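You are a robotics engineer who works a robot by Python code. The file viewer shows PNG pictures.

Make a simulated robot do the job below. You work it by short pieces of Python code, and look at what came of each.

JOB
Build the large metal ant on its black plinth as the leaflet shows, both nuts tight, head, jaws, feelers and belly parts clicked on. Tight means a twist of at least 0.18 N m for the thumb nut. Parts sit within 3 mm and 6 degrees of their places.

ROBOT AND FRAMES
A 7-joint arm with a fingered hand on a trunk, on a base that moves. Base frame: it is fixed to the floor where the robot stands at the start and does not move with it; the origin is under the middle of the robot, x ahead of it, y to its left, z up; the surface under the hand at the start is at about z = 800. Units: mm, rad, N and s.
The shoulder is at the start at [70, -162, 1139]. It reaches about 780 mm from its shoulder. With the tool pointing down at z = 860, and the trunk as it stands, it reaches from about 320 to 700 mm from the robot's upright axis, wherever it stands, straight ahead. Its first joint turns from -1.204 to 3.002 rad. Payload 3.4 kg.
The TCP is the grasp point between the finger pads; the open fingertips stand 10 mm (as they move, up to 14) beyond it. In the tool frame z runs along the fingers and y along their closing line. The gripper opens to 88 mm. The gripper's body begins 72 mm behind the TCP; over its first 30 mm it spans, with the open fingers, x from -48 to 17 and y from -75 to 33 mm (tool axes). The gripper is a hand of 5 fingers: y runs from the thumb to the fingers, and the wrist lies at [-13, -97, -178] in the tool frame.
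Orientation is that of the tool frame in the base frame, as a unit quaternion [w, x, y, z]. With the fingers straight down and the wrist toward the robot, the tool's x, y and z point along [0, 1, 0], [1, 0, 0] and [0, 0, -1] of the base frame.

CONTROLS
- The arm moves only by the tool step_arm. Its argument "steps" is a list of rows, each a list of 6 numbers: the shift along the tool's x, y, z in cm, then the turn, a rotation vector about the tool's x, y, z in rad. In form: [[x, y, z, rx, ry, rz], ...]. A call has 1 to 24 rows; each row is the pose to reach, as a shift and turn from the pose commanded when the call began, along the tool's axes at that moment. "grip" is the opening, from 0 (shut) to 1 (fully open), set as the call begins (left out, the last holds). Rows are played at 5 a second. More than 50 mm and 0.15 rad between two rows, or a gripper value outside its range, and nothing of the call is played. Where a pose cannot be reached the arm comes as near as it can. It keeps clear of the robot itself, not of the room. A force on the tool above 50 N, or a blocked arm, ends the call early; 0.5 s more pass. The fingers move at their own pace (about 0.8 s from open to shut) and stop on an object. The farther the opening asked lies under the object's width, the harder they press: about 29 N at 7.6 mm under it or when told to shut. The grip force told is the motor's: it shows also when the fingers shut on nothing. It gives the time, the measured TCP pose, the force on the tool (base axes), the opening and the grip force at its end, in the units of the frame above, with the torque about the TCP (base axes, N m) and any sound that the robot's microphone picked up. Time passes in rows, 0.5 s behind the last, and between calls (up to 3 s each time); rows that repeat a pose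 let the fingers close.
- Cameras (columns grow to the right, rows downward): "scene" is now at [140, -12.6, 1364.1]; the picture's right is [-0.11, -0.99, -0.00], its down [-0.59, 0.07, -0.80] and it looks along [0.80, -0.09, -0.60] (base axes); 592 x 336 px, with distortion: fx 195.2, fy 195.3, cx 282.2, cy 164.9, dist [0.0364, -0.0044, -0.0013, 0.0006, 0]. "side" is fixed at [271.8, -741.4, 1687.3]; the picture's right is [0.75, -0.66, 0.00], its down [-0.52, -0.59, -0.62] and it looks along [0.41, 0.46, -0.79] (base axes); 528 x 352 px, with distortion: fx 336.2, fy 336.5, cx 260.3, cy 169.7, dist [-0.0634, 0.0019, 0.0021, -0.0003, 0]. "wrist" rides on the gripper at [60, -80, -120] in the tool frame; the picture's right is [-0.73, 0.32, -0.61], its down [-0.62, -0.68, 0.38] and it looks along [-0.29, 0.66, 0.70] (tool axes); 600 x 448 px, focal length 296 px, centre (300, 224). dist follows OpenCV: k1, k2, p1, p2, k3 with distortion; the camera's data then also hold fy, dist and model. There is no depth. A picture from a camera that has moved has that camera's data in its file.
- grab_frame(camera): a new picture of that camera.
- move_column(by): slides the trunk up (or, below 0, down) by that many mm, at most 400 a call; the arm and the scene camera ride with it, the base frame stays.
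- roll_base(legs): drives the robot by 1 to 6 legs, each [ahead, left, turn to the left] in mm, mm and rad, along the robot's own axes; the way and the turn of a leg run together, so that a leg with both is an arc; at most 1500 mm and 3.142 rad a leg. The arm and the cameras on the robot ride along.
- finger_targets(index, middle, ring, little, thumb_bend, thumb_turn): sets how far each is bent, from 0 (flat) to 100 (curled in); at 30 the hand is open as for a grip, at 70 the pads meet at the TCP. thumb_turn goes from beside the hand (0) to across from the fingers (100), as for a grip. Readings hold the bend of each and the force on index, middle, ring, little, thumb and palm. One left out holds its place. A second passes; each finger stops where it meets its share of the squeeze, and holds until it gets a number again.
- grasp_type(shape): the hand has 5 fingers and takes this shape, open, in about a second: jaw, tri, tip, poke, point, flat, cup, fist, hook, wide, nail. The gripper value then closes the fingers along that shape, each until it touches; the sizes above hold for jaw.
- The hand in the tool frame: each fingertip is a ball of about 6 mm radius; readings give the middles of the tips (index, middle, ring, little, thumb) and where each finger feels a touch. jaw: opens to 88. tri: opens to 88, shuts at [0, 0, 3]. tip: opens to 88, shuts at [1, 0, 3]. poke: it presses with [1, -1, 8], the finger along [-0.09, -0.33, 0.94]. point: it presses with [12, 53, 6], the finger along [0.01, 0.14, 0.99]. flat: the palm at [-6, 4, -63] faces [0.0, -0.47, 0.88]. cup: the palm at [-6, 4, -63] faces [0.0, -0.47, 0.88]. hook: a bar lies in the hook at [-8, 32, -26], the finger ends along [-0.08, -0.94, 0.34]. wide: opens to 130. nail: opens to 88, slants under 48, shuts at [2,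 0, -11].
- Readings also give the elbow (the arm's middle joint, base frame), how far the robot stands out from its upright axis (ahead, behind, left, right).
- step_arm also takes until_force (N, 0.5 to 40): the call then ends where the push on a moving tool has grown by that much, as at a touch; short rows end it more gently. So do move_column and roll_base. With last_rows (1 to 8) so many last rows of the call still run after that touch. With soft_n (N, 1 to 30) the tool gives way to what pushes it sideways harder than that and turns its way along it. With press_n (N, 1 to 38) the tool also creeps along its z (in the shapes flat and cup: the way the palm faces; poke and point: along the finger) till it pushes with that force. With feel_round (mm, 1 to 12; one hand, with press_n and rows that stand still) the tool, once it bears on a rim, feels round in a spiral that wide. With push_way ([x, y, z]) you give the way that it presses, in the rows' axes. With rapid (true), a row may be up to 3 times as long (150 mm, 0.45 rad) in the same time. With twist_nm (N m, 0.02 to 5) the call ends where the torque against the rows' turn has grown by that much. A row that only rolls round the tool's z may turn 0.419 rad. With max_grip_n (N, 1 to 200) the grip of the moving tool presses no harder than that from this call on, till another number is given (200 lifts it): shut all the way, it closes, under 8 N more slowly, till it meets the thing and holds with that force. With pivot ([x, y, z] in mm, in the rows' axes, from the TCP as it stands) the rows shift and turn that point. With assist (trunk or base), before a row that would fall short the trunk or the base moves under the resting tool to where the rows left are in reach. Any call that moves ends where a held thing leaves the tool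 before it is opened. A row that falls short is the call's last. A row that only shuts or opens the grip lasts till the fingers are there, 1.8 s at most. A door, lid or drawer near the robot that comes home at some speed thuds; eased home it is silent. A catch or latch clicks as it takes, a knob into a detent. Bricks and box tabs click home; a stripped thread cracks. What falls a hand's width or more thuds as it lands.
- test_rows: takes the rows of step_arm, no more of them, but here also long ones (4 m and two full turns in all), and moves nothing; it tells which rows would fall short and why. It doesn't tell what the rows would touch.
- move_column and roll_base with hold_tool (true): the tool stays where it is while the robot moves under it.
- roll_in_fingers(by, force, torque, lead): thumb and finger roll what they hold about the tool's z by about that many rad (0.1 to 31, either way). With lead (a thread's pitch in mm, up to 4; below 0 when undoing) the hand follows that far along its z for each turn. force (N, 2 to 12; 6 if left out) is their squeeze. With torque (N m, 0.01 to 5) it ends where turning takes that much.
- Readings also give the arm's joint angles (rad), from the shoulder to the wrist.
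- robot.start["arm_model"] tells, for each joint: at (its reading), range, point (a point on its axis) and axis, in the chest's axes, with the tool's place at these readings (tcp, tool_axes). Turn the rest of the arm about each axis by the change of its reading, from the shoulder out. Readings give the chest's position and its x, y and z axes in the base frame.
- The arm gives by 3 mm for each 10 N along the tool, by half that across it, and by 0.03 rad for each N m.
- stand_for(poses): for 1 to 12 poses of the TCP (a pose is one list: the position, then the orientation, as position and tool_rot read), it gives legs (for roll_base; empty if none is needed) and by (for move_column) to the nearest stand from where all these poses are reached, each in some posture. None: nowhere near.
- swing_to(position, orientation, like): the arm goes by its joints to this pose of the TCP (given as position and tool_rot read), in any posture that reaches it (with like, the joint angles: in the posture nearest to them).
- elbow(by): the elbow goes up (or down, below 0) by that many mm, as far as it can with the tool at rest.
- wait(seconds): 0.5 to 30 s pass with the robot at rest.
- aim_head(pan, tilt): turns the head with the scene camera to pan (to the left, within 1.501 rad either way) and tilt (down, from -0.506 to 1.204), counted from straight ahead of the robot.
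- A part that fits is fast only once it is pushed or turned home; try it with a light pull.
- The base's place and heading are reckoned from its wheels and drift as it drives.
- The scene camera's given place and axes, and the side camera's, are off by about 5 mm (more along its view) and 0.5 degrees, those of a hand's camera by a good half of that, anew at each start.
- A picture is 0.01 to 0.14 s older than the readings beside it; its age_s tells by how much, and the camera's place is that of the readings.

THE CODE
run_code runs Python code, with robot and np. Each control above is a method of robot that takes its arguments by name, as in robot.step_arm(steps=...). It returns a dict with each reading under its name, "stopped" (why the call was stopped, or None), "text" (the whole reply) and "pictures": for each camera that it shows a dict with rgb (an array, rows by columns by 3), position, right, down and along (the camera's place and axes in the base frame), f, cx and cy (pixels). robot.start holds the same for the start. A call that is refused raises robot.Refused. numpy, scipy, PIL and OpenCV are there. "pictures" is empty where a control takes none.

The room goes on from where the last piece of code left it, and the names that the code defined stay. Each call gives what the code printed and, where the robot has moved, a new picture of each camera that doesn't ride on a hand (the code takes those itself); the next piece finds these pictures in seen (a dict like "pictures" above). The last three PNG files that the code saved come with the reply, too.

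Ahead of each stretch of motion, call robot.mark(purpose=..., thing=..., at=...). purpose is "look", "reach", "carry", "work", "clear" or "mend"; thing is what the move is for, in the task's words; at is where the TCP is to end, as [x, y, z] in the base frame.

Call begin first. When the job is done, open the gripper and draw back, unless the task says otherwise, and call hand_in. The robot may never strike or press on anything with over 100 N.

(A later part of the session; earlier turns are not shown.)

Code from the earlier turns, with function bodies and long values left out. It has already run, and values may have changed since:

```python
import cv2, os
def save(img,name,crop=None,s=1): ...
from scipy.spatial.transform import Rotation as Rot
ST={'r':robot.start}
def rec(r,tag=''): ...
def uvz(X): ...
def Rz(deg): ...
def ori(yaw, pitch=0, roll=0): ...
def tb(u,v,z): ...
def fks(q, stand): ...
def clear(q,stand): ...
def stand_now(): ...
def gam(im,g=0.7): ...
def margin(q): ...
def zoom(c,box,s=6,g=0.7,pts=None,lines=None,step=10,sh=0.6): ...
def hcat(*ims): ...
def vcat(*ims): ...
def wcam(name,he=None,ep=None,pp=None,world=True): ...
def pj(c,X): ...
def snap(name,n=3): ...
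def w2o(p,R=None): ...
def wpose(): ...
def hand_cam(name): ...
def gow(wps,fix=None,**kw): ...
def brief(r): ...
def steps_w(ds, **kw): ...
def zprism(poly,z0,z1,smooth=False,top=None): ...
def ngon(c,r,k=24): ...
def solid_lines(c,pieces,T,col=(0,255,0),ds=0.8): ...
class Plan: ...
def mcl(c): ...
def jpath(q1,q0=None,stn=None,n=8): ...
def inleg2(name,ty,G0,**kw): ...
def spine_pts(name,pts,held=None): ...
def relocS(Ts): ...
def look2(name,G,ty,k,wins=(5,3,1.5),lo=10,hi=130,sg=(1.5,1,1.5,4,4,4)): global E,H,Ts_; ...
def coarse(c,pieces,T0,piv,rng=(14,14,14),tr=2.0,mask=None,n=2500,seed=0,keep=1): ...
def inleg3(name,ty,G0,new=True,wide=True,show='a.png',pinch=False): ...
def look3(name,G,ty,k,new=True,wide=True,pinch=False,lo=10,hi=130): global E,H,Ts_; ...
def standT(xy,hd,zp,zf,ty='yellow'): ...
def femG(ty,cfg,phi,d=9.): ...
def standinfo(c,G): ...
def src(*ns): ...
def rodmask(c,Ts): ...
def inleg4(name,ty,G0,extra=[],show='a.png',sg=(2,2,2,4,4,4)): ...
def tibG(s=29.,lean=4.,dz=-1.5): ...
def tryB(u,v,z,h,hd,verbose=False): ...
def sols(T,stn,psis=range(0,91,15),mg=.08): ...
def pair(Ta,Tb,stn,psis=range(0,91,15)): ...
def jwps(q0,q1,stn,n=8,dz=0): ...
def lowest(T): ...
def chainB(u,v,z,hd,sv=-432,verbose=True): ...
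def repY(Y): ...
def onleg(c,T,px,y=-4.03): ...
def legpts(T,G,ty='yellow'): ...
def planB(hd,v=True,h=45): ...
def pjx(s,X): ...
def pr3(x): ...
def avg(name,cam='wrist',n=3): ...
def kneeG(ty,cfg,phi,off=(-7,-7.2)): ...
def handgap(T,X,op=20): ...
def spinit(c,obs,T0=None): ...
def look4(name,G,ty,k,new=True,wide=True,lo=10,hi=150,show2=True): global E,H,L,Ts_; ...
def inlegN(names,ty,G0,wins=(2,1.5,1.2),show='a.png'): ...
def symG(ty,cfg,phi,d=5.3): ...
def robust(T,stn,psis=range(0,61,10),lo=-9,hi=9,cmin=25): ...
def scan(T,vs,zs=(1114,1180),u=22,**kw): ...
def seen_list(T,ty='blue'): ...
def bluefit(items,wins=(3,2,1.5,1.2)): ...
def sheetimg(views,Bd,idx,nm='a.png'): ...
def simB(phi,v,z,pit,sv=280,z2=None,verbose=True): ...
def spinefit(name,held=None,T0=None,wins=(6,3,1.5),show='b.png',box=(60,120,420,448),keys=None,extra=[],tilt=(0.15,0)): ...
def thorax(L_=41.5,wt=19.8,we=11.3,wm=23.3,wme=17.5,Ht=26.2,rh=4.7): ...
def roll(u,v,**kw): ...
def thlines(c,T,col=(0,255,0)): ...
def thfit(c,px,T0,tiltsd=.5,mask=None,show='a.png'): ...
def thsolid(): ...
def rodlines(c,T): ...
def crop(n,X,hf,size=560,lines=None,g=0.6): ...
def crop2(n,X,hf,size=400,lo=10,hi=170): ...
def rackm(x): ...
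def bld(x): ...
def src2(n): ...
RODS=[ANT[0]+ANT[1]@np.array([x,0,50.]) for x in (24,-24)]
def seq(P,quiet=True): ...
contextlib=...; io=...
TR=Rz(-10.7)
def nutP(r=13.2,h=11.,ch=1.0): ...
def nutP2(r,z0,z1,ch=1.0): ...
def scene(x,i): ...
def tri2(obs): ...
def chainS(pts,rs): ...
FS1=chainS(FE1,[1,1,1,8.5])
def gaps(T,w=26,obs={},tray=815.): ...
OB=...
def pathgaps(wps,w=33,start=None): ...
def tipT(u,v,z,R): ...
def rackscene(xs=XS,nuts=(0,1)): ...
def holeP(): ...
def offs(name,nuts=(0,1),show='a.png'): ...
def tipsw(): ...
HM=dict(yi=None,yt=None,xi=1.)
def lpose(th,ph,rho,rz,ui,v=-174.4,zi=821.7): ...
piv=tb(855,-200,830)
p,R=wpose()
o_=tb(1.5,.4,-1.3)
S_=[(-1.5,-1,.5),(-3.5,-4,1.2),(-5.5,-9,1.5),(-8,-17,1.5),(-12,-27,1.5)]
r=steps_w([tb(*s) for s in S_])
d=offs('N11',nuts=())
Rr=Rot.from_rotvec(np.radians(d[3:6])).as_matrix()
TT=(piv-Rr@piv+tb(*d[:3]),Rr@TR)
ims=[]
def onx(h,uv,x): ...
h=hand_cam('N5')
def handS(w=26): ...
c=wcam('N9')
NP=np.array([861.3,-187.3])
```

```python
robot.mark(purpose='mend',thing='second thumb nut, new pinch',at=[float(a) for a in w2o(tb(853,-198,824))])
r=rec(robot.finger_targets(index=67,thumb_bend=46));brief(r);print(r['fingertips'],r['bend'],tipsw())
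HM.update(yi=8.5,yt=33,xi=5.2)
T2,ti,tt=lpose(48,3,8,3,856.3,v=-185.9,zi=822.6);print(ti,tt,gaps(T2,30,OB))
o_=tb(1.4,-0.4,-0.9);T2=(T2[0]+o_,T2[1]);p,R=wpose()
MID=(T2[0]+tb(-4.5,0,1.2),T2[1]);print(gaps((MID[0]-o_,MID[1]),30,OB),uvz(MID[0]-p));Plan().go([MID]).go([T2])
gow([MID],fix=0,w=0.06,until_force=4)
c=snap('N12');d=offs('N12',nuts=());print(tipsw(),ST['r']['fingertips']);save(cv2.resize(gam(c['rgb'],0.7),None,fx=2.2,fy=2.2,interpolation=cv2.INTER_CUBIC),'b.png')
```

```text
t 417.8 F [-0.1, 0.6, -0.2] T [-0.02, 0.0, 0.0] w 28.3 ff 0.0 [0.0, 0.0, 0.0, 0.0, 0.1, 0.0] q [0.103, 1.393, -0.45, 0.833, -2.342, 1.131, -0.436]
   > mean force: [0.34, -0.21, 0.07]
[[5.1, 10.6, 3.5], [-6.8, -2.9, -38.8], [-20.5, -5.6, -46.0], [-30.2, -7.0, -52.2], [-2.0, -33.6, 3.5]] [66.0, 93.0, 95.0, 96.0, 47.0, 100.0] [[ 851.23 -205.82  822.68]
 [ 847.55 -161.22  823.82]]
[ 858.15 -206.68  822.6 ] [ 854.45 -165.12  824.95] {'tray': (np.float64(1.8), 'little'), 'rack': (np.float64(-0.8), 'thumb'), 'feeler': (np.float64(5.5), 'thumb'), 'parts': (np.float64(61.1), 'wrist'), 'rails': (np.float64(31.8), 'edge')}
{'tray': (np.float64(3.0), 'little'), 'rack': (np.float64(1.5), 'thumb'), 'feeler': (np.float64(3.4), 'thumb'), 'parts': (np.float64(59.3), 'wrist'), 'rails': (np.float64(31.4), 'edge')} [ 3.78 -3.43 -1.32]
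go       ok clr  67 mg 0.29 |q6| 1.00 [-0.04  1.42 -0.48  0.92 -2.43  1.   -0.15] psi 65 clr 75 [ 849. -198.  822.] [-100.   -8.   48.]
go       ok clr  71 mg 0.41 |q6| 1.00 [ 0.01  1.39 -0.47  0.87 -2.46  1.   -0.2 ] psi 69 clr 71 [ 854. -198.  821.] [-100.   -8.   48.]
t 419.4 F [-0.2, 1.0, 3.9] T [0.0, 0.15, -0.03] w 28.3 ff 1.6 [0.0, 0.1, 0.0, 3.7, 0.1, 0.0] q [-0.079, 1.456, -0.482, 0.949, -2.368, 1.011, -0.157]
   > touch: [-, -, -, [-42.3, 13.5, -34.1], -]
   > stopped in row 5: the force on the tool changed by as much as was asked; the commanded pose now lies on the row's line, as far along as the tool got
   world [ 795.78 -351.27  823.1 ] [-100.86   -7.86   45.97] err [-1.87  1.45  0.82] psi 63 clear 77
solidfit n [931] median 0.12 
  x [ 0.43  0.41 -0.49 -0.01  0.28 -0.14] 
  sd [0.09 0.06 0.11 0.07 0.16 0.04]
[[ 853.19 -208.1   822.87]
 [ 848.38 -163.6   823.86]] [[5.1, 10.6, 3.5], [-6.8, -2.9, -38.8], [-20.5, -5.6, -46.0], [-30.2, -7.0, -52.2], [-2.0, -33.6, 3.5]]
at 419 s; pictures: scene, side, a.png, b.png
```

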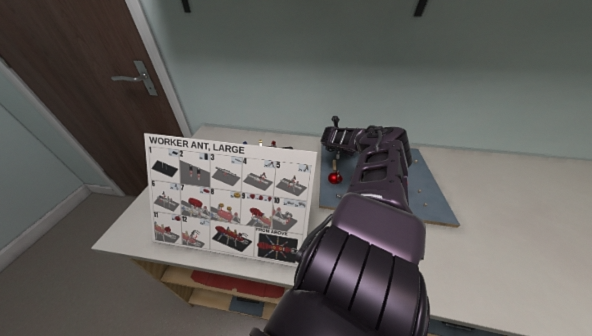

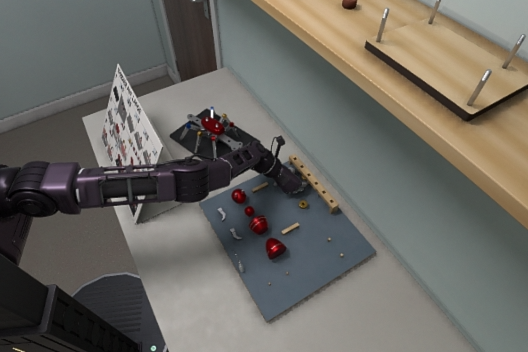

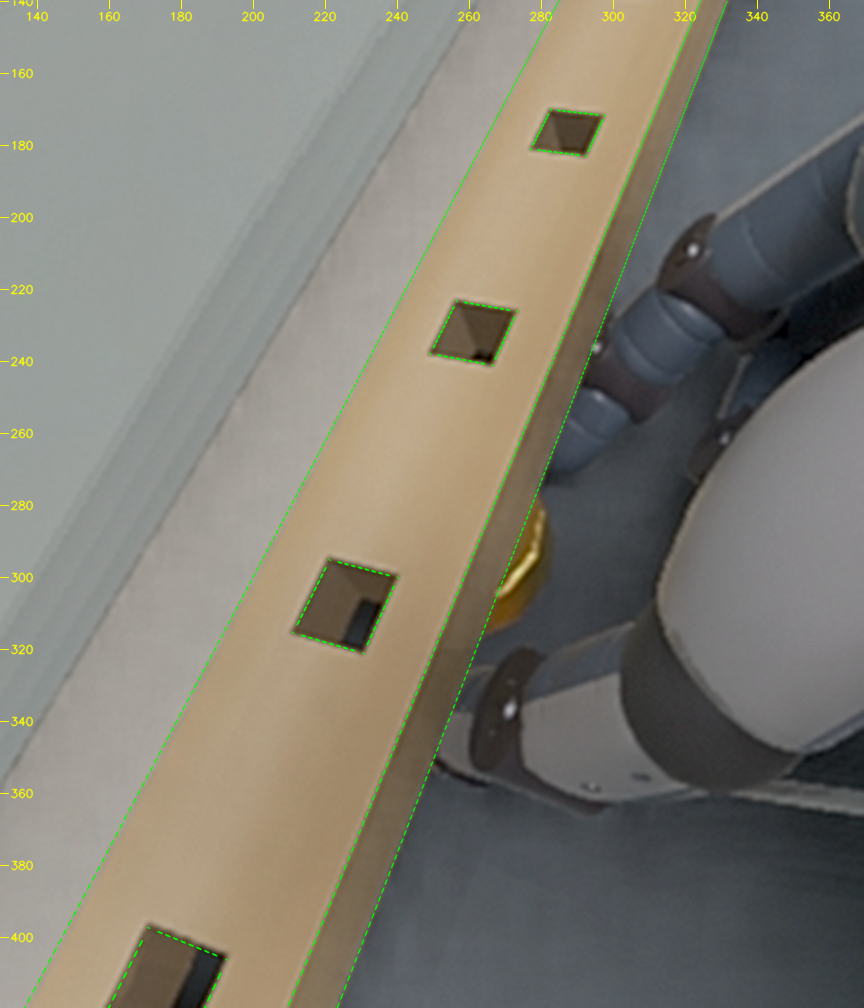

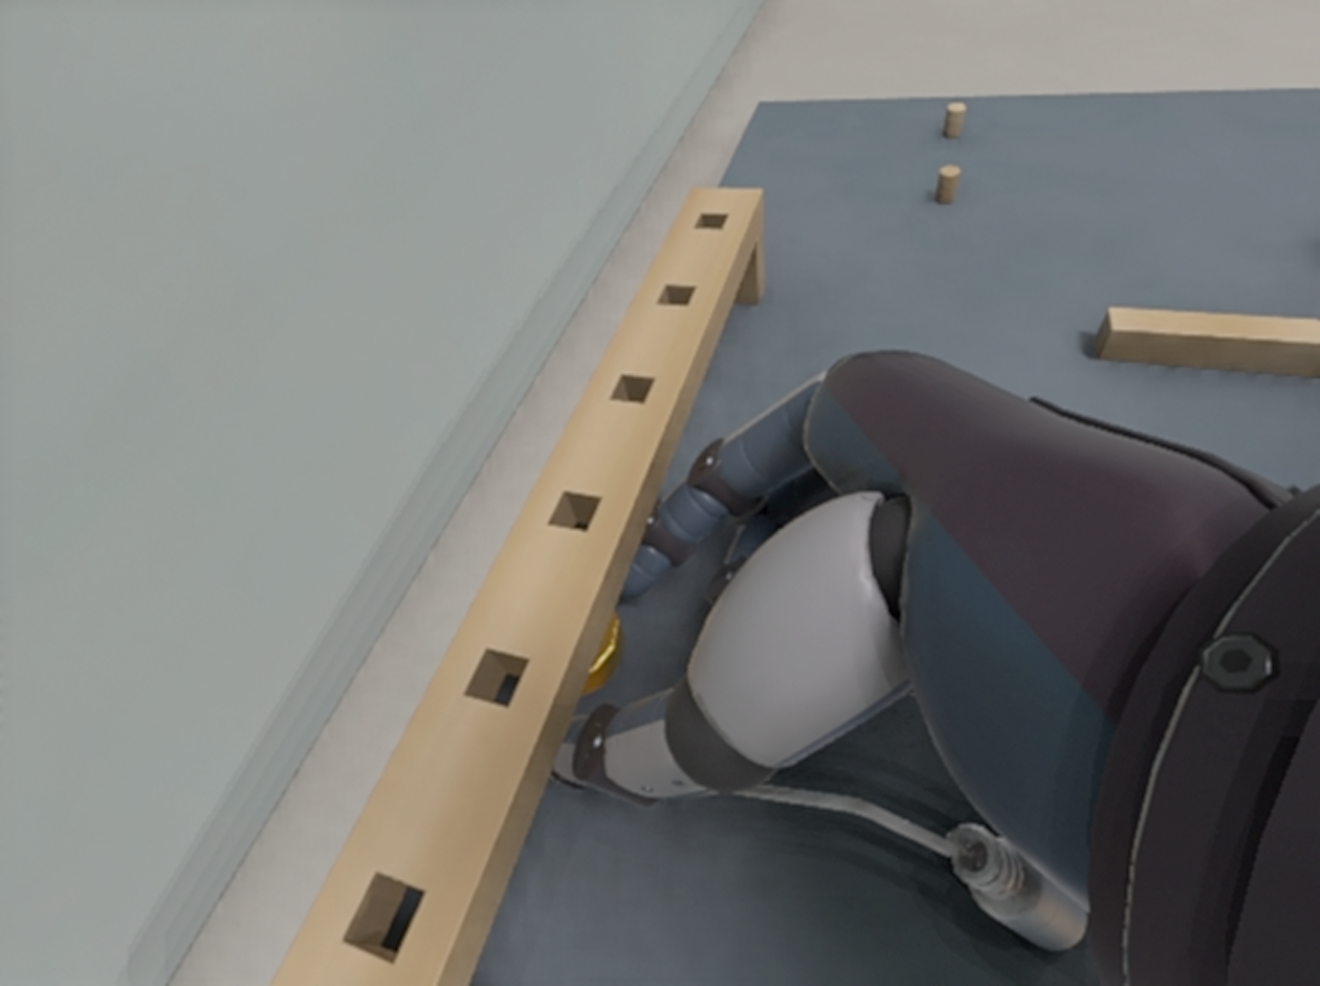

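```python
def nutrim(name,d,x0,box,show='a.png'):
    c=wcam(name);Rr=Rot.from_rotvec(np.radians(d[3:6])).as_matrix();TT=(piv-Rr@piv+tb(*d[:3]),Rr@TR);ims=[]
    for u_,v_ in x0:
        L=solid_lines(c,[zprism(ngon((u_,v_),12.97,24),817.6,827.1,smooth=True)],TT);ims.append(zoom(c,box,7,lines=L,step=10,g=.6))
    save(hcat(*ims),show)
nutrim('N12',d,((861.3,-187.3),(860.5,-186),(861.3,-189)),(235,260,300,330))
HM.update(yi=10.6,yt=33.6,xi=5.1);p,R=wpose()
for s in (0,3,4,5,6): print(s,gaps((p-tb(*d[:3])+tb(s,1,0),R),30,OB))
```

```text
0 {'tray': (np.float64(5.0), 'little'), 'rack': (np.float64(1.6), 'thumb'), 'feeler': (np.float64(4.4), 'thumb'), 'parts': (np.float64(63.7), 'wrist'), 'rails': (np.float64(33.5), 'edge')}
3 {'tray': (np.float64(5.0), 'little'), 'rack': (np.float64(-0.5), 'thumb'), 'feeler': (np.float64(6.4), 'thumb'), 'parts': (np.float64(65.7), 'wrist'), 'rails': (np.float64(34.4), 'edge')}
4 {'tray': (np.float64(5.0), 'little'), 'rack': (np.float64(-1.2), 'thumb'), 'feeler': (np.float64(7.1), 'thumb'), 'parts': (np.float64(66.4), 'wrist'), 'rails': (np.float64(34.8), 'edge')}
5 {'tray': (np.float64(5.0), 'little'), 'rack': (np.float64(-2.0), 'thumb'), 'feeler': (np.float64(7.8), 'thumb'), 'parts': (np.float64(67.0), 'wrist'), 'rails': (np.float64(35.1), 'edge')}
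6 {'tray': (np.float64(5.0), 'little'), 'rack': (np.float64(-2.7), 'thumb'), 'feeler': (np.float64(8.4), 'thumb'), 'parts': (np.float64(67.6), 'wrist'), 'rails': (np.float64(35.5), 'edge')}
at 419 s; pictures: a.png
```

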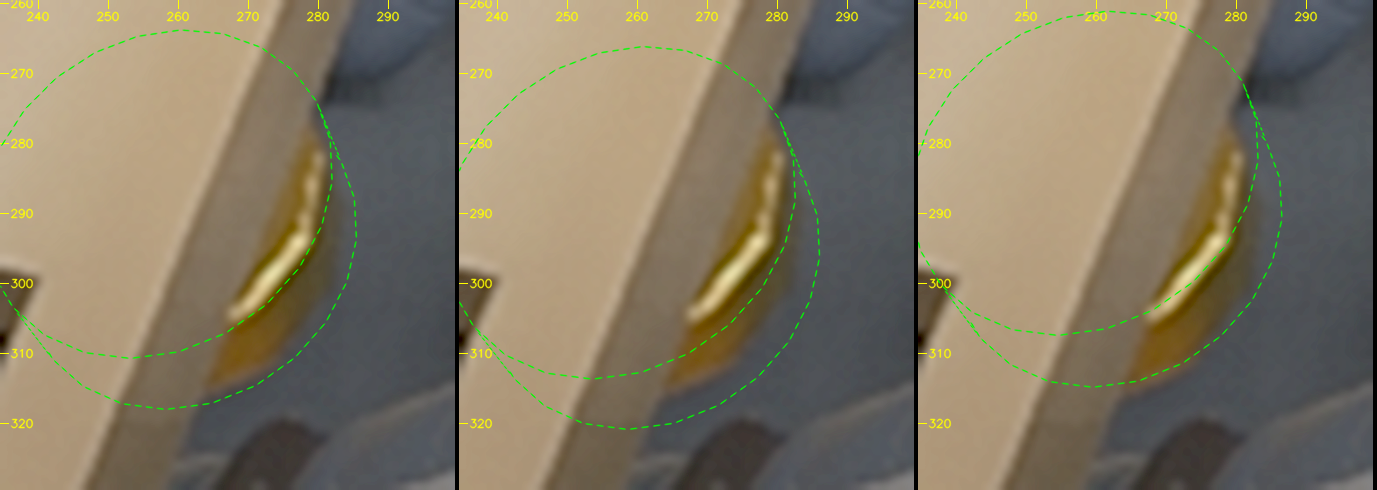

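```python
p,R=wpose();pt=p+R@np.array([-1,-30,3.5]);Rr=Rz(3.)
gow([(pt+Rr@(p-pt)+tb(2.6,2.2,0.0),Rr@R)],fix=0,w=0.03,max_grip_n=7,until_force=4.5)
c=snap('N13');d=offs('N13',nuts=());print(tipsw()-d[:3],ST['r']['fingertips']);nutrim('N13',d,((861.9,-187.5),),(235,250,320,340),'b.png')
```

```text
t 420.7 F [-2.7, 1.1, 4.2] T [-0.01, 0.22, 0.01] w 27.4 ff 2.9 [0.8, 0.0, 0.0, 4.4, 0.0, 0.1] q [-0.119, 1.478, -0.497, 0.965, -2.363, 0.944, -0.141]
   > touch: [[12.1, 19.2, -16.4], -, -, [-41.9, 14.4, -34.1], -]
   world [ 799.34 -349.58  824.8 ] [-97.62  -8.04  46.56] err [-0.94  0.39  1.7 ] psi 59 clear 79
solidfit n [912] median 0.12 
  x [ 0.83  0.33  0.72  0.15  0.23 -0.11] 
  sd [0.09 0.06 0.12 0.07 0.16 0.04]
[[ 854.39 -203.61  823.79]
 [ 848.86 -161.6   824.95]] [[3.7, 8.4, 2.6], [-6.8, -2.9, -38.8], [-20.5, -5.6, -46.0], [-30.2, -7.0, -52.2], [-2.0, -33.6, 3.5]]
at 421 s; pictures: scene, side, a.png, b.png
```

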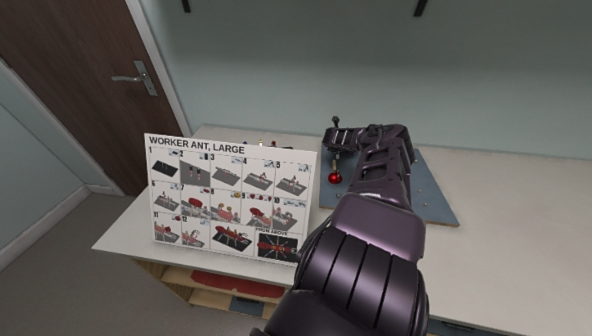

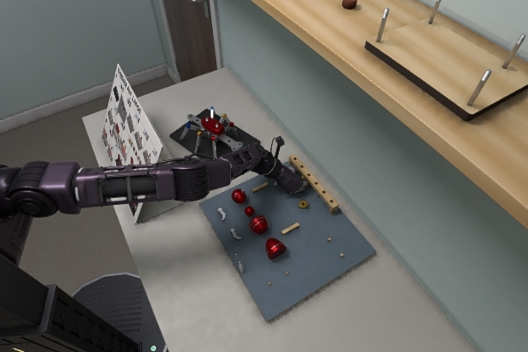

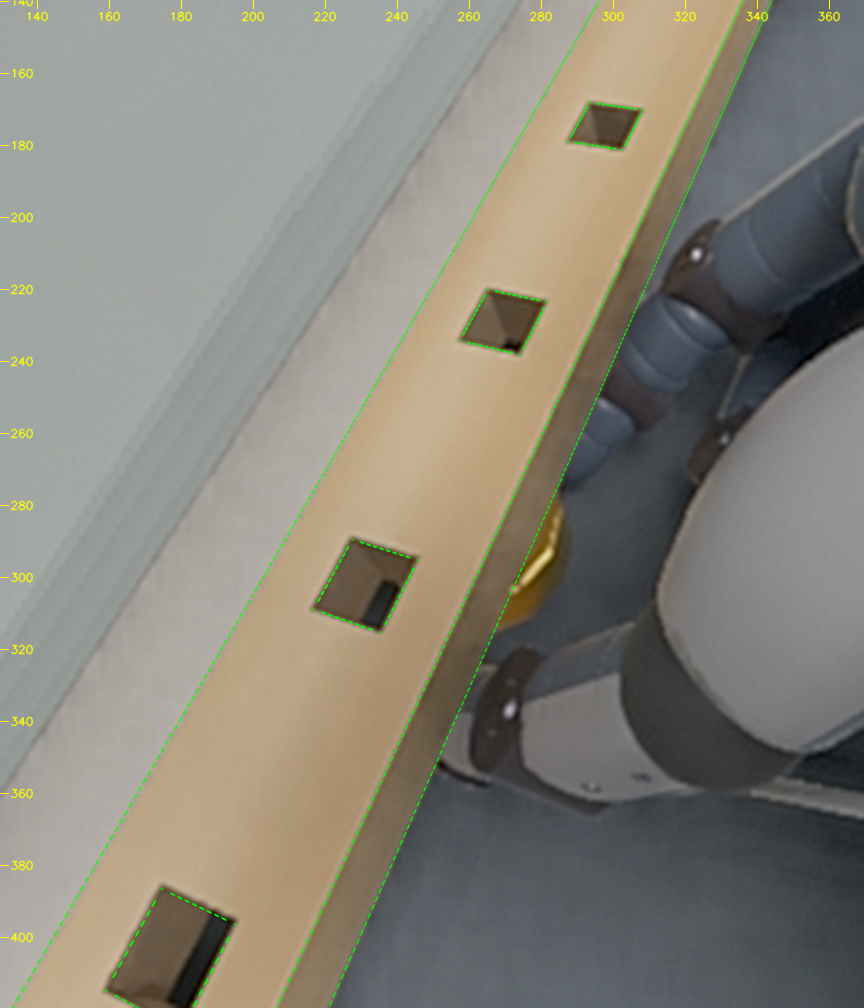

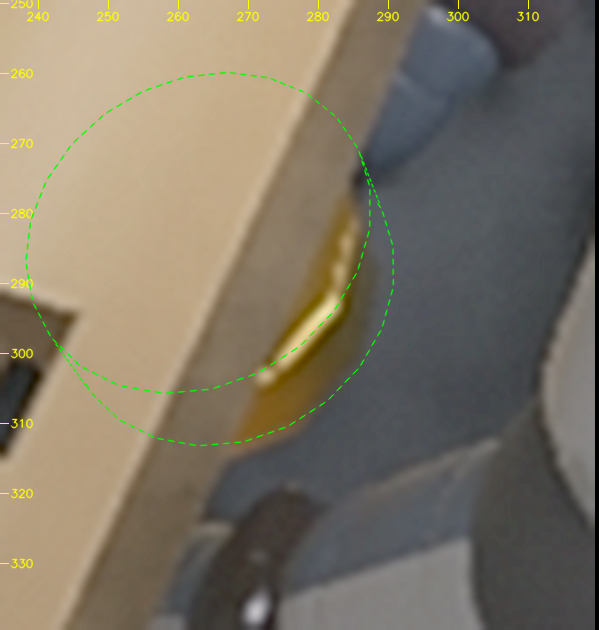

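```python
c=wcam('N13');Rr=Rot.from_rotvec(np.radians(d[3:6])).as_matrix();TT=(piv-Rr@piv+tb(*d[:3]),Rr@TR)
def topview(c,TT,u0,v0,z,hf=22,s=14,g=.6):
    us=u0+hf-np.arange(0,2*hf,1/s);vs=v0+hf-np.arange(0,2*hf,1/s);Ug,Vg=np.meshgrid(us,vs,indexing='ij')
    P_=np.stack([Ug,Vg,np.full_like(Ug,z)],-1).reshape(-1,3)@TT[1].T+TT[0];uv=pj(c,P_).reshape(len(us),len(vs),2).astype(np.float32)
    im=np.ascontiguousarray(gam(cv2.remap(c['rgb'],uv[...,0],uv[...,1],cv2.INTER_LANCZOS4),g))
    for k in range(-20,21,5):
        a=int((hf+k)*s);cv2.line(im,(a,0),(a,8),(255,255,0),1);cv2.putText(im,'%.0f'%(v0-k),(a-14,20),0,.36,(255,255,0));cv2.line(im,(0,a),(8,a),(255,255,0),1);cv2.putText(im,'%.0f'%(u0-k),(10,a+4),0,.36,(255,255,0))
    return im
im=topview(c,TT,857,-187,826.8);f=lambda u,v:(int((22-(v+187))*14),int((22-(u-857))*14))
cv2.circle(im,f(862.4,-186.3),int(13*14),(0,255,0),1,cv2.LINE_AA)
c2=wcam('N6');p6=c2['tp']+c2['tR']@[3,0,5];u6=uvz(p6);im2=topview(c2,(np.zeros(3),TR),round(u6[0]),round(u6[1]),826.5)
save(hcat(im,im2),'a.png')
```

```text
at 421 s; pictures: a.png
```

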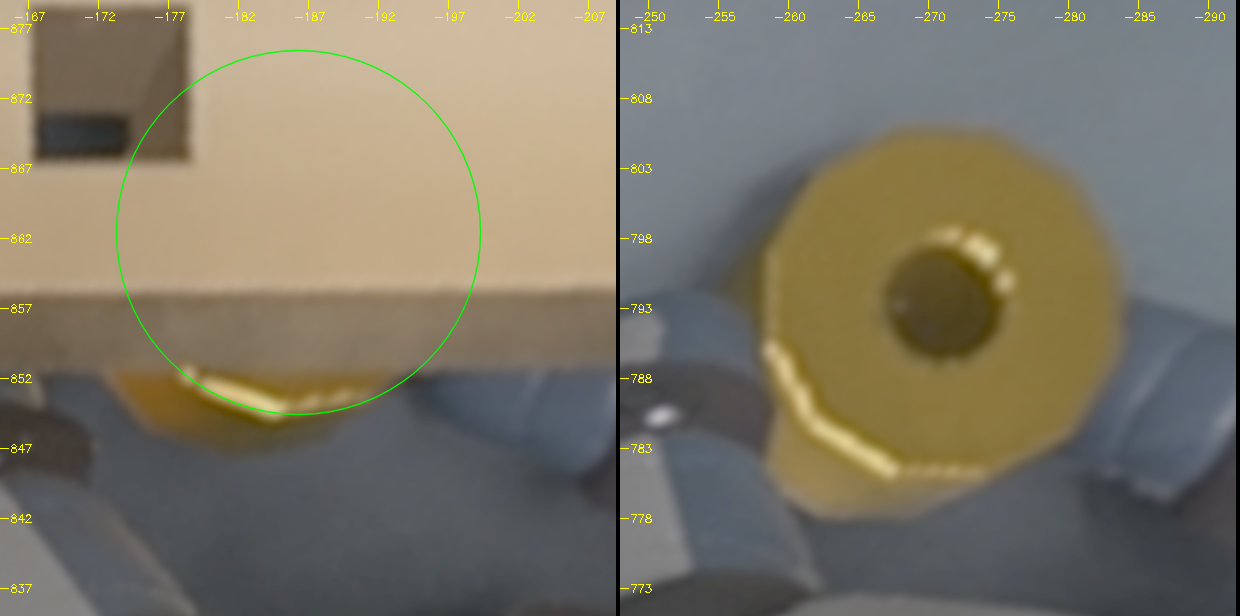

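```python
ims=[]
for n in ('N12','N2','N1'):
    c=wcam(n);L=[]
    for u_,col in ((915,(255,0,0)),(925,(0,255,0)),(935,(0,0,255))):
        P_=np.array([tb(u_,v_,801) for v_ in np.arange(-900,-120,30)]);L.append((pj(c,P_),col))
    P_=np.array([tb(886,v_,815) for v_ in np.arange(-490,-100,30)]);L.append((pj(c,P_),(255,255,0)))
    ims.append(zoom(c,(0,0,400,448) if n!='N1' else (0,0,500,120),1.7 if n!='N1' else 2.7,lines=L,step=50))
save(vcat(hcat(*ims[:2]),ims[2]),'a.png')
```

```text
at 421 s; pictures: a.png
```

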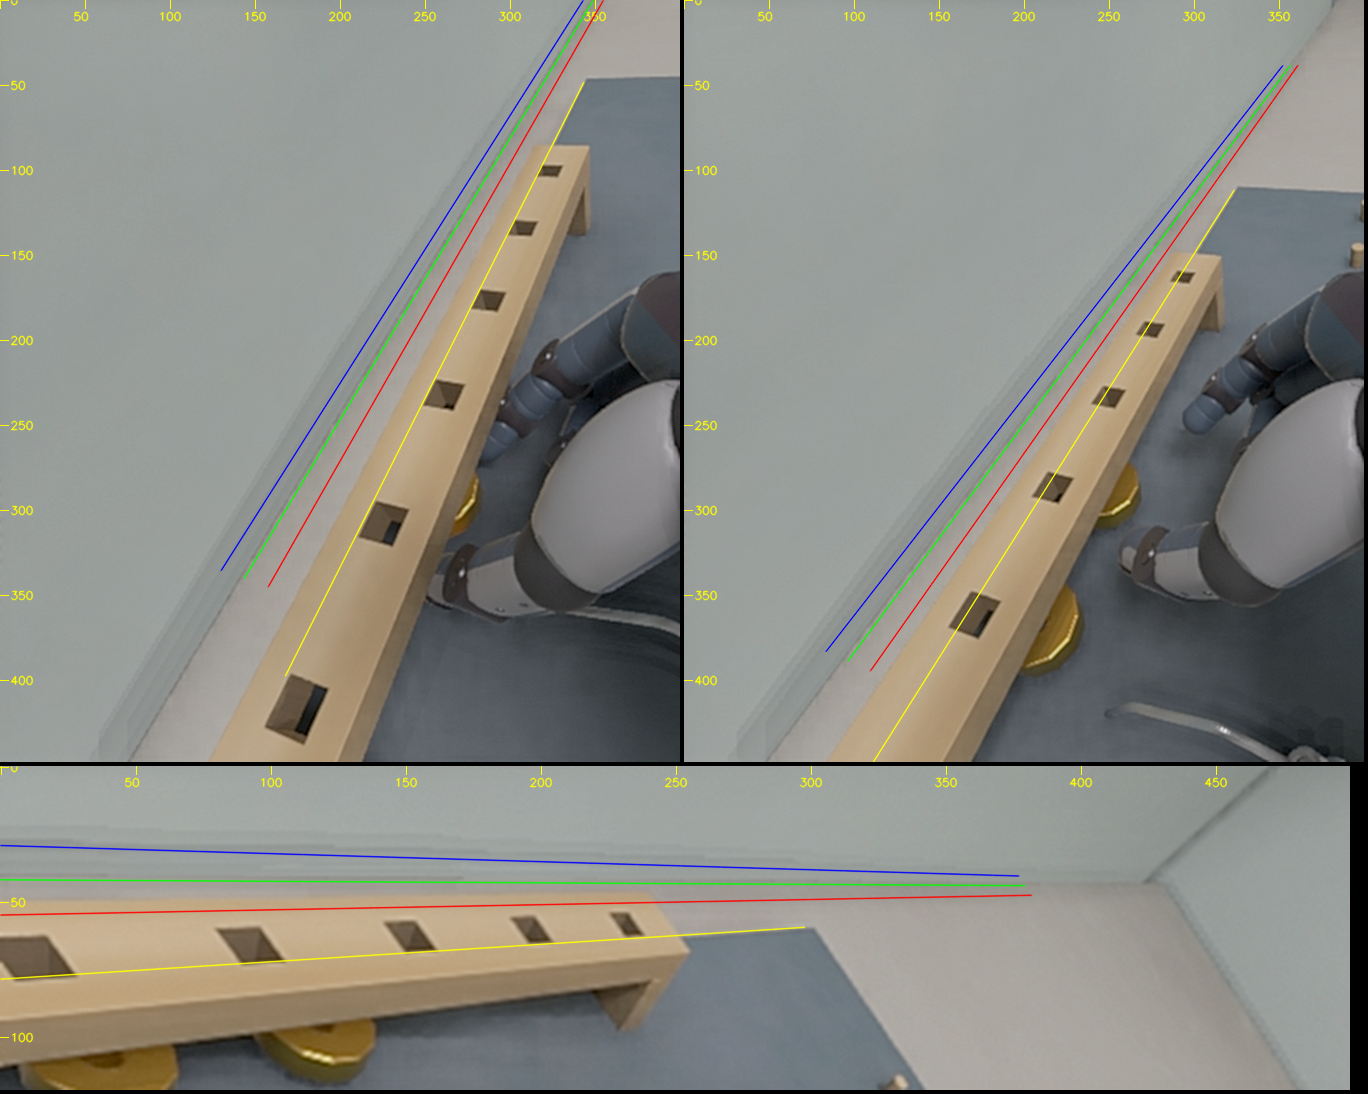

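```python
def pushT(u,al,yaw=-10.3,v=-186,z=823.3,y=5.5):
    R=ori(yaw,-al,0);return (tb(u,v,z)-R@np.array([-2,y,3.2]),R)
stn=stand_now();o,Tt,Rr,_=fks(np.array(ST['r']['joint angles']),stn)
print([round(np.linalg.norm(o[i+1]-o[i])) for i in range(len(o)-1)],uvz(o[1]+0))
for dz in (0,-50,-100):
  s2=stn.copy();s2[3]+=dz
  for u_,al in ((884.5,-8),(884.5,0),(868,0),(865,8),(862.5,15),(860.5,20)):
    S=sols(pushT(u_,al),s2,psis=range(-30,91,10),mg=0.05);g=[(s[0],s[1]) for s in S if clear(s[1],s2)>20]
    print(dz,u_,al,len(g),None if not g else (min(a[0] for a in g),max(a[0] for a in g),g[0][1]))
```

```text
[67, 93, 218, 88, 178, 55] [ 196.64 -104.09 1125.1 ]
0 884.5 -8 0 None
0 884.5 0 0 None
0 868 0 0 None
0 865 8 0 None
0 862.5 15 0 None
0 860.5 20 0 None
-50 884.5 -8 6 (40, 90, array([ 1.62,  1.46, -2.5 ,  0.45,  2.41, -0.45, -0.01]))
-50 884.5 0 0 None
-50 868 0 0 None
-50 865 8 0 None
-50 862.5 15 0 None
-50 860.5 20 0 None
-100 884.5 -8 17 (-10, 90, array([ 2.18,  1.23,  2.39,  0.58, -2.58, -0.45, -0.51]))
-100 884.5 0 0 None
-100 868 0 13 (-10, 90, array([ 2.08,  1.26,  2.48,  0.42, -2.76, -0.69, -0.32]))
-100 865 8 0 None
-100 862.5 15 0 None
-100 860.5 20 0 None
at 421 s; pictures: none, as the robot has not moved
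```

```python
print(robot.start['arm_model'])
for zc in (980,1000,1020,1040,1060):
  s2=stn.copy();s2[3]=zc;row=[]
  for u_,z_ in ((884.5,862),(884.5,823.3),(876,823.3),(868,823.3),(864,823.3)):
    best=None
    for al in np.arange(-14,12,1.):
        S=sols(pushT(u_,al,z=z_,y=2.),s2,psis=range(-30,91,15),mg=0.1);g=[s for s in S if clear(s[1],s2)>20]
        if g: best=(al,round(g[0][1][3],2))
    row.append(best)
  print(zc,row)
```

```text
{'at': [-0.18727, 2.35585, 0.17942, 1.99439, 1.84446, -0.6737, 0.7086], 'range': [[-1.15192, 2.96706], [-0.40143, 2.56563], [-2.56563, 2.56563], [0.03491, 2.51327], [-2.86234, 2.86234], [-1.41372, 1.41372], [-3.00197, 3.00197]], 'point': [[69.7, -92.9, 0.2], [69.7, -159.4, 0.3], [81.8, -224.9, 64.8], [138.5, -373.9, 213.6], [224.4, -357.0, 202.6], [375.1, -285.1, 142.3], [408.2, -285.2, 98.4]], 'axis': [[0.0, -1.0, 0.002], [-0.9826, 0.0004, 0.186], [0.1314, -0.706, 0.6959], [-0.0458, 0.6969, 0.7157], [0.8488, 0.405, -0.34], [0.5196, -0.7582, 0.394], [0.6021, -0.0023, -0.7984]], 'slides': [False, False, False, False, False, False, False], 'tcp': [472.0, -273.0, -35.6], 'tool_axes': [[0.0, 1.0, -0.0029], [1.0, 0.0, 0.0004], [0.0004, -0.0029, -1.0]]}
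980 [(np.float64(-7.0), np.float64(0.4)), (np.float64(-6.0), np.float64(0.36)), (np.float64(-3.0), np.float64(0.33)), (np.float64(-1.0), np.float64(0.4)), (np.float64(1.0), np.float64(0.28))]
1000 [(np.float64(-6.0), np.float64(0.33)), (np.float64(-6.0), np.float64(0.37)), (np.float64(-3.0), np.float64(0.35)), (np.float64(0.0), np.float64(0.25)), (np.float64(1.0), np.float64(0.32))]
1020 [(np.float64(-6.0), np.float64(0.37)), (np.float64(-6.0), np.float64(0.34)), (np.float64(-3.0), np.float64(0.33)), (np.float64(-1.0), np.float64(0.41)), (np.float64(1.0), np.float64(0.31))]
1040 [(np.float64(-6.0), np.float64(0.37)), (np.float64(-6.0), np.float64(0.24)), (np.float64(-4.0), np.float64(0.4)), (np.float64(-1.0), np.float64(0.37)), (np.float64(0.0), np.float64(0.41))]
1060 [(np.float64(-6.0), np.float64(0.34)), (np.float64(-7.0), np.float64(0.3)), (np.float64(-4.0), np.float64(0.32)), (np.float64(-1.0), np.float64(0.28)), (np.float64(0.0), np.float64(0.34))]
at 421 s; pictures: none, as the robot has not moved
```

```python
for zc in (1126,1100,1075):
 for y in (12,17):
  s2=stn.copy();s2[3]=zc;row=[]
  for u_,z_ in ((884,862),(884,823.3),(876,823.3),(870,823.3)):
    best=None
    for al in np.arange(-20,12,1.):
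        S=sols(pushT(u_,al,z=z_,y=y),s2,psis=range(-30,91,15),mg=0.1);g=[s for s in S if clear(s[1],s2)>20 and s[1][3]>0.5]
        if g: best=(float(al),float(round(g[0][1][3],2)))
    row.append(best)
  print(zc,y,row)
```

```text
1126 12 [(-7.0, 0.51), (-11.0, 0.52), (-7.0, 0.5), (-5.0, 0.53)]
1126 17 [(-5.0, 0.5), (-9.0, 0.53), (-5.0, 0.5), (-3.0, 0.53)]
1100 12 [(-6.0, 0.54), (-8.0, 0.51), (-5.0, 0.52), (-3.0, 0.54)]
1100 17 [(-4.0, 0.53), (-6.0, 0.51), (-3.0, 0.51), (-1.0, 0.53)]
1075 12 [(-5.0, 0.53), (-7.0, 0.55), (-4.0, 0.55), (-1.0, 0.5)]
1075 17 [(-3.0, 0.52), (-5.0, 0.55), (-2.0, 0.54), (0.0, 0.55)]
at 421 s; pictures: none, as the robot has not moved
```

```python
p,R=wpose()
A1=pushT(872,-10,z=880,y=12);A2=pushT(884,-12.5,z=858,y=12);A3=pushT(884,-12.5,z=823.5,y=12);A4=pushT(870.5,-6,z=823.5,y=12)
W=[(p-R[:,2]*12+[0,0,1],R),(p-R[:,2]*30+tb(0,-3,6),R),(tb(825,-200,880),ori(-70,3,28)),A1]
HM.update(yi=8.5,yt=33.6,xi=5.1);print(pathgaps(W))
P=Plan().go(W,'over');P.go([A2],'A2');P.go([A3],'A3');P.go([A4],'A4');P.go([A3,A2,A1],'back');P.go([(tb(800,-262,870),ori(-10)),(tb(793,-271,824),ori(-10))],'pick')
P.go([(tb(793,-271,900),ori(-10)),(RODS[1]+[0,-100,50],ori(10)),(RODS[1]+[0,0,30],ori(10)),(RODS[1],ori(10))],'rod')
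```

```text
{'tray': (6.6, 'little'), 'rack': (-3.0, 'index'), 'feeler': (6.3, 'thumb'), 'parts': (62.9, 'wrist'), 'rails': (36.4, 'edge')}
over     ok clr  69 mg 0.30 |q6| 0.02 [-0.85  1.91 -0.77  0.84 -2.23 -0.22 -0.96] psi -4 clr 69 [ 860. -184.  881.] [-10.  10.  -0.]
A2       ok clr  57 mg 0.10 |q6| 0.16 [-1.05  1.81 -0.43  0.72 -2.48 -0.16 -0.84] psi 4 clr 59 [ 871. -184.  859.] [-10.  13.   0.]
A3       FAIL clr  58 mg 0.02 |q6| 0.06 [-1.13  1.72 -0.16  0.75 -2.84 -0.06 -0.67] psi 16 clr 65 [ 862. -184.  829.] [-10.  13.   0.]
A4       FAIL clr  57 mg 0.02 |q6| 0.07 [-1.13  1.78 -0.31  0.73 -2.84 -0.21 -0.52] psi 7 clr 57 [ 850. -184.  829.] [-10.   7.   0.]
back     FAIL clr  58 mg 0.02 |q6| 0.13 [-0.7   1.86 -0.74  0.84 -2.73 -0.17 -0.62] psi 7 clr 79 [ 860. -184.  881.] [-10.  10.  -0.]
pick     ok clr  80 mg 0.13 |q6| 0.17 [-0.1   1.75 -1.38  0.9  -2.58 -0.29 -0.91] psi 5 clr 108 [ 793. -271.  824.] [-10.  -0.  -0.]
rod      ok clr  47 mg 0.10 |q6| 0.00 [-0.78  2.44 -0.26  1.58 -1.85  0.28 -1.35] psi 15 clr 47 [678. 151. 898.] [10. -0.  0.]
at 421 s; pictures: none, as the robot has not moved
```

```python
for zc in (1126,1090):
  s2=stn.copy();s2[3]=zc
  for l,T in (('A3',A3),('A4',A4)):
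    for s in sols(T,s2,psis=range(-20,81,20),mg=0.05):
        if -5<s[1][4]+s[1][6]<0: print(zc,l,s[0],s[1],'mg %.2f'%margin(s[1]),round(clear(s[1],s2)))
for zc in (1126,1100,1075,1050):
  for ps in (None,20,40):
    with contextlib.redirect_stdout(io.StringIO()):
        P=Plan().go(W)
        if zc!=1126: P.stand(z=zc,hold=True)
        if ps is not None: P.elbow(ps)
    o=[]
    for T in (A2,A3,A4): P.go([T],quiet=True);o.append((bool(P.o[:,0].all()),round(P.o[:,1].min()),float(P.o[:,2].min().round(2))))
    print(zc,ps,o,P.q)
```

```text
1126 A3 40 [ 0.77  1.48 -1.68  0.58 -0.96  0.21 -2.93] mg 0.07 65
1126 A3 60 [ 0.02  1.44 -0.59  0.58 -1.44  0.31 -2.78] mg 0.22 74
1126 A3 80 [-0.15  1.35 -0.08  0.58 -1.76  0.42 -2.79] mg 0.21 77
1126 A4 60 [ 0.09  1.46 -0.65  0.57 -1.31  0.45 -2.91] mg 0.10 73
1126 A4 80 [-0.13  1.38 -0.1   0.57 -1.66  0.55 -2.89] mg 0.11 76
1090 A3 0 [-1.1   1.83 -0.46  0.71 -2.29 -0.18 -0.96] mg 0.06 39
1090 A3 40 [-0.52  1.62 -0.37  0.71 -1.13  0.23 -2.75] mg 0.26 74
1090 A3 60 [-0.89  1.51  0.33  0.71 -1.56  0.36 -2.64] mg 0.26 84
1090 A3 80 [-0.57  1.4   0.34  0.71 -1.84  0.49 -2.69] mg 0.32 87
1090 A4 -20 [ 1.91  1.21  2.48  0.69 -2.13 -0.39 -0.82] mg 0.09 20
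1090 A4 0 [-1.04  1.84 -0.52  0.69 -2.72 -0.3  -0.53] mg 0.11 40
1090 A4 40 [-0.48  1.64 -0.4   0.69 -0.95  0.37 -2.92] mg 0.08 73
1090 A4 80 [-0.59  1.43  0.37  0.69 -1.71  0.62 -2.8 ] mg 0.20 85
1126 None [(True, 57, 0.1), (False, 58, 0.02), (False, 57, 0.02)] [-1.13  1.78 -0.31  0.73 -2.84 -0.21 -0.52]
1126 20 [(True, 63, 0.1), (False, 59, 0.02), (False, 57, 0.02)] [-1.13  1.78 -0.31  0.73 -2.84 -0.21 -0.52]
1126 40 [(True, 63, 0.1), (False, 59, 0.02), (False, 57, 0.02)] [-1.13  1.78 -0.31  0.73 -2.84 -0.21 -0.52]
1100 None [(True, 49, 0.24), (True, 44, 0.02), (True, 42, 0.02)] [-1.13  1.82 -0.41  0.66 -2.75 -0.3  -0.52]
1100 20 [(True, 60, 0.1), (True, 49, 0.02), (True, 42, 0.02)] [-1.13  1.82 -0.41  0.66 -2.75 -0.3  -0.52]
1100 40 [(True, 60, 0.1), (True, 49, 0.02), (True, 42, 0.02)] [-1.13  1.82 -0.41  0.66 -2.75 -0.3  -0.52]
1075 None [(True, 41, 0.35), (True, 36, 0.18), (True, 25, 0.1)] [-1.05  1.92 -0.72  0.73 -2.32 -0.36 -0.74]
1075 20 [(True, 55, 0.11), (True, 48, 0.1), (True, 39, 0.1)] [-0.91  1.87 -0.64  0.73 -2.73 -0.31 -0.52]
1075 40 [(True, 55, 0.11), (True, 48, 0.1), (True, 39, 0.1)] [-0.91  1.87 -0.64  0.73 -2.73 -0.31 -0.52]
1050 None [(True, 33, 0.42), (True, 31, 0.31), (True, 16, 0.19)] [-0.97  1.98 -0.87  0.77 -2.23 -0.4  -0.77]
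1050 20 [(True, 49, 0.12), (True, 45, 0.1), (True, 36, 0.1)] [-0.76  1.91 -0.79  0.77 -2.74 -0.33 -0.5 ]
1050 40 [(True, 49, 0.14), (True, 45, 0.12), (True, 35, 0.12)] [-0.77  1.91 -0.79  0.77 -2.73 -0.33 -0.51]
at 421 s; pictures: none, as the robot has not moved
```

```python
for yaw in (-20,-28,-36):
  for zc in (1126,1100):
    A1=pushT(872,-10,yaw,z=880,y=12);A2=pushT(884,-12,yaw,z=858,y=12);A3=pushT(884,-12,yaw,z=823.5,y=12);A4=pushT(870.5,-6,yaw,z=823.5,y=12)
    W=[(p-R[:,2]*12+[0,0,1],R),(p-R[:,2]*30+tb(0,-3,6),R),(tb(825,-200,880),ori(-75,3,28)),A1]
    with contextlib.redirect_stdout(io.StringIO()):
        P=Plan().go(W)
        if zc!=1126: P.stand(z=zc,hold=True)
    o=[]
    for T in (A2,A3,A4): P.go([T],quiet=True);o.append((bool(P.o[:,0].all()),round(P.o[:,1].min()),float(P.o[:,2].min().round(2))))
    print(yaw,zc,o,P.q)
```

```text
-20 1126 [(True, 83, 0.45), (True, 72, 0.33), (True, 72, 0.33)] [-0.08  1.39 -0.16  0.63 -1.94  0.62 -2.48]
-20 1100 [(True, 75, 0.5), (True, 73, 0.42), (True, 79, 0.41)] [-0.37  1.5  -0.06  0.71 -1.78  0.6  -2.41]
-28 1126 [(True, 62, 0.1), (False, 55, 0.02), (False, 56, 0.02)] [-1.13  1.76 -0.05  0.75 -1.31  0.35 -2.04]
-28 1100 [(True, 66, 0.49), (False, 44, 0.02), (True, 46, 0.03)] [-1.07  1.71  0.11  0.7  -1.41  0.48 -2.15]
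-36 1126 [(False, 49, 0.02), (False, 50, 0.02), (False, 49, 0.02)] [-1.13  1.82 -0.14  0.74 -1.35  0.42 -1.8 ]
-36 1100 [(True, 50, 0.21), (False, 36, 0.02), (False, 39, 0.02)] [-1.13  1.8   0.    0.7  -1.33  0.51 -1.96]
at 421 s; pictures: none, as the robot has not moved
```

```python
yaw=-26
A1=pushT(876,-10,yaw,z=876,y=12);A2=pushT(884,-12,yaw,z=858,y=12);A3=pushT(884,-12,yaw,z=823.5,y=12);A4=pushT(870.5,-6,yaw,z=823.5,y=12)
B0=[(p-R[:,2]*12+[0,0,1],R),(p-R[:,2]*28+tb(0,-3,6),R)]
P0=Plan().go(B0,'out')
for s in sols(A1,stn,psis=range(20,81,15),mg=0.05):
    if -5<s[1][4]+s[1][6]<0:
        print(s[0],s[1]);Wj=jwps(P0.q,s[1],stn,n=5,dz=0);P=P0.copy().go(Wj,' j');o=[]
        for T in (A2,A3,A4): P.go([T],quiet=True);o.append((bool(P.o[:,0].all()),round(P.o[:,1].min()),float(P.o[:,2].min().round(2))))
        print('    ',o,P.q,[uvz(w[0]).round().tolist() for w in Wj])
```

```text
out      ok clr  80 mg 0.47 |q6| 0.84 [-0.29  1.71 -0.66  1.17 -2.18  0.84  0.09] psi 37 clr 91 [ 830. -202.  850.] [-98.  -8.  47.]
20 [-0.74  1.83 -0.46  0.82 -1.32  0.32 -2.02]
 j       ok clr  86 mg 0.52 |q6| 0.52 [-0.3   1.67 -0.46  0.82 -1.77  0.52 -2.01] psi 47 clr 86 [ 864. -181.  877.] [-26.  10.   0.]
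     [(True, 79, 0.44), (True, 64, 0.32), (True, 64, 0.32)] [ 0.04  1.37 -0.23  0.63 -2.08  0.7  -2.32] [[830.0, -203.0, 844.0], [833.0, -200.0, 844.0], [839.0, -195.0, 850.0], [849.0, -188.0, 861.0], [865.0, -181.0, 877.0]]
35 [-0.55  1.74 -0.4   0.82 -1.59  0.43 -1.99]
 j       ok clr  86 mg 0.52 |q6| 0.52 [-0.31  1.67 -0.45  0.82 -1.76  0.52 -2.01] psi 47 clr 86 [ 865. -181.  877.] [-26.  10.   0.]
     [(True, 79, 0.44), (True, 64, 0.32), (True, 65, 0.32)] [ 0.04  1.37 -0.21  0.63 -2.09  0.7  -2.32] [[834.0, -196.0, 846.0], [838.0, -190.0, 847.0], [844.0, -185.0, 852.0], [853.0, -182.0, 862.0], [865.0, -181.0, 877.0]]
50 [-0.21  1.65 -0.5   0.82 -1.8   0.54 -2.02]
 j       ok clr  86 mg 0.52 |q6| 0.52 [-0.32  1.67 -0.44  0.82 -1.76  0.52 -2.01] psi 47 clr 86 [ 865. -181.  877.] [-26.  10.   0.]
     [(True, 79, 0.44), (True, 64, 0.32), (True, 65, 0.32)] [ 0.04  1.37 -0.21  0.63 -2.09  0.7  -2.32] [[837.0, -191.0, 849.0], [843.0, -183.0, 851.0], [848.0, -178.0, 856.0], [856.0, -177.0, 865.0], [865.0, -181.0, 877.0]]
65 [ 1.62  1.61 -2.08  0.82 -1.98  0.65 -2.08]
 j       ok clr  86 mg 0.52 |q6| 0.51 [-0.34  1.67 -0.43  0.82 -1.75  0.51 -2.  ] psi 46 clr 86 [ 865. -181.  877.] [-26.  10.   0.]
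     [(True, 79, 0.44), (True, 64, 0.32), (True, 65, 0.32)] [ 0.03  1.37 -0.19  0.63 -2.1   0.71 -2.32] [[839.0, -207.0, 857.0], [844.0, -206.0, 858.0], [848.0, -200.0, 858.0], [854.0, -191.0, 863.0], [865.0, -181.0, 877.0]]
80 [-0.64  1.46  0.42  0.82 -2.16  0.75 -2.16]
 j       ok clr  83 mg 0.52 |q6| 0.53 [-0.26  1.66 -0.47  0.82 -1.78  0.53 -2.01] psi 49 clr 87 [ 865. -181.  877.] [-26.  10.  -0.]
     [(True, 79, 0.44), (True, 64, 0.32), (True, 64, 0.32)] [ 0.05  1.38 -0.26  0.63 -2.07  0.69 -2.31] [[840.0, -166.0, 847.0], [847.0, -146.0, 849.0], [854.0, -142.0, 856.0], [860.0, -154.0, 866.0], [865.0, -181.0, 877.0]]
at 421 s; pictures: none, as the robot has not moved
```

```python
A1=pushT(876,-10,yaw,z=882,y=12)
q1=[s[1] for s in sols(A1,stn,psis=[50],mg=0.05) if -5<s[1][4]+s[1][6]<0][0]
Wj=jwps(P0.q,q1,stn,n=5,dz=0)
W=B0+[(tb(*a),w[1]) for a,w in zip(((829,-201,862),(834,-196,873),(843,-190,880),(853,-185,883)),Wj[:4])]+[A1]
print(pathgaps(W[1:],start=B0[0]));P=Plan().go(W);P.go([A2,A3]).go([A4])
robot.mark(purpose='mend',thing='second thumb nut, nudge it forward from behind the rack',at=[float(a) for a in w2o(A3[0])])
gow(W,v=30)
r=rec(robot.finger_targets(index=66,middle=63,ring=56,little=100,thumb_bend=15,thumb_turn=10));brief(r);print(r['fingertips'],r['bend'])
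c=snap('N14');save(cv2.resize(gam(c['rgb'],0.7),None,fx=2.2,fy=2.2,interpolation=cv2.INTER_CUBIC),'b.png')
```

```text
{'tray': (15.9, 'little'), 'rack': (-2.8, 'index'), 'feeler': (6.9, 'thumb'), 'parts': (65.1, 'wrist'), 'rails': (43.8, 'edge')}
go       ok clr  81 mg 0.47 |q6| 0.48 [-0.37  1.71 -0.47  0.83 -1.68  0.49 -2.  ] psi 42 clr 87 [ 865. -181.  883.] [-26.  10.   0.]
go       ok clr  64 mg 0.32 |q6| 0.49 [ 0.05  1.33 -0.17  0.62 -2.3   0.64 -2.21] psi 88 clr 64 [ 872. -181.  824.] [-26.  12.   0.]
go       ok clr  64 mg 0.32 |q6| 0.64 [ 0.02  1.35 -0.13  0.63 -2.14  0.72 -2.34] psi 88 clr 67 [ 859. -181.  825.] [-26.   6.   0.]
t 425.1 F [0.4, -0.5, 0.4] T [0.01, -0.02, 0.0] w 28.1 ff 0.2 [0.0, 0.0, 0.0, 0.0, 0.0, 0.0] q [-0.367, 1.752, -0.574, 0.876, -1.665, 0.433, -1.918]
   world [ 816.14 -337.85  881.7 ] [-26.17  10.31   0.2 ] err [ 0.16  0.34 -1.37] psi 36 clear 91
t 426.3 F [-1.1, 0.0, 0.3] T [0.02, 0.01, 0.02] w 55.9 ff 0.0 [0.0, 0.0, 0.1, 0.1, 0.0, 0.0] q [-0.367, 1.752, -0.574, 0.876, -1.663, 0.435, -1.92]
   > mean force: [0.1, 0.08, 0.12]
[[6.1, 10.2, 4.0], [-8.3, -0.3, -28.4], [-22.0, -5.6, -36.1], [-30.3, -8.3, -55.5], [14.9, -59.8, -3.5]] [66.0, 86.0, 88.0, 100.0, 22.0, 87.0]
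at 426 s; pictures: scene, side, b.png
```

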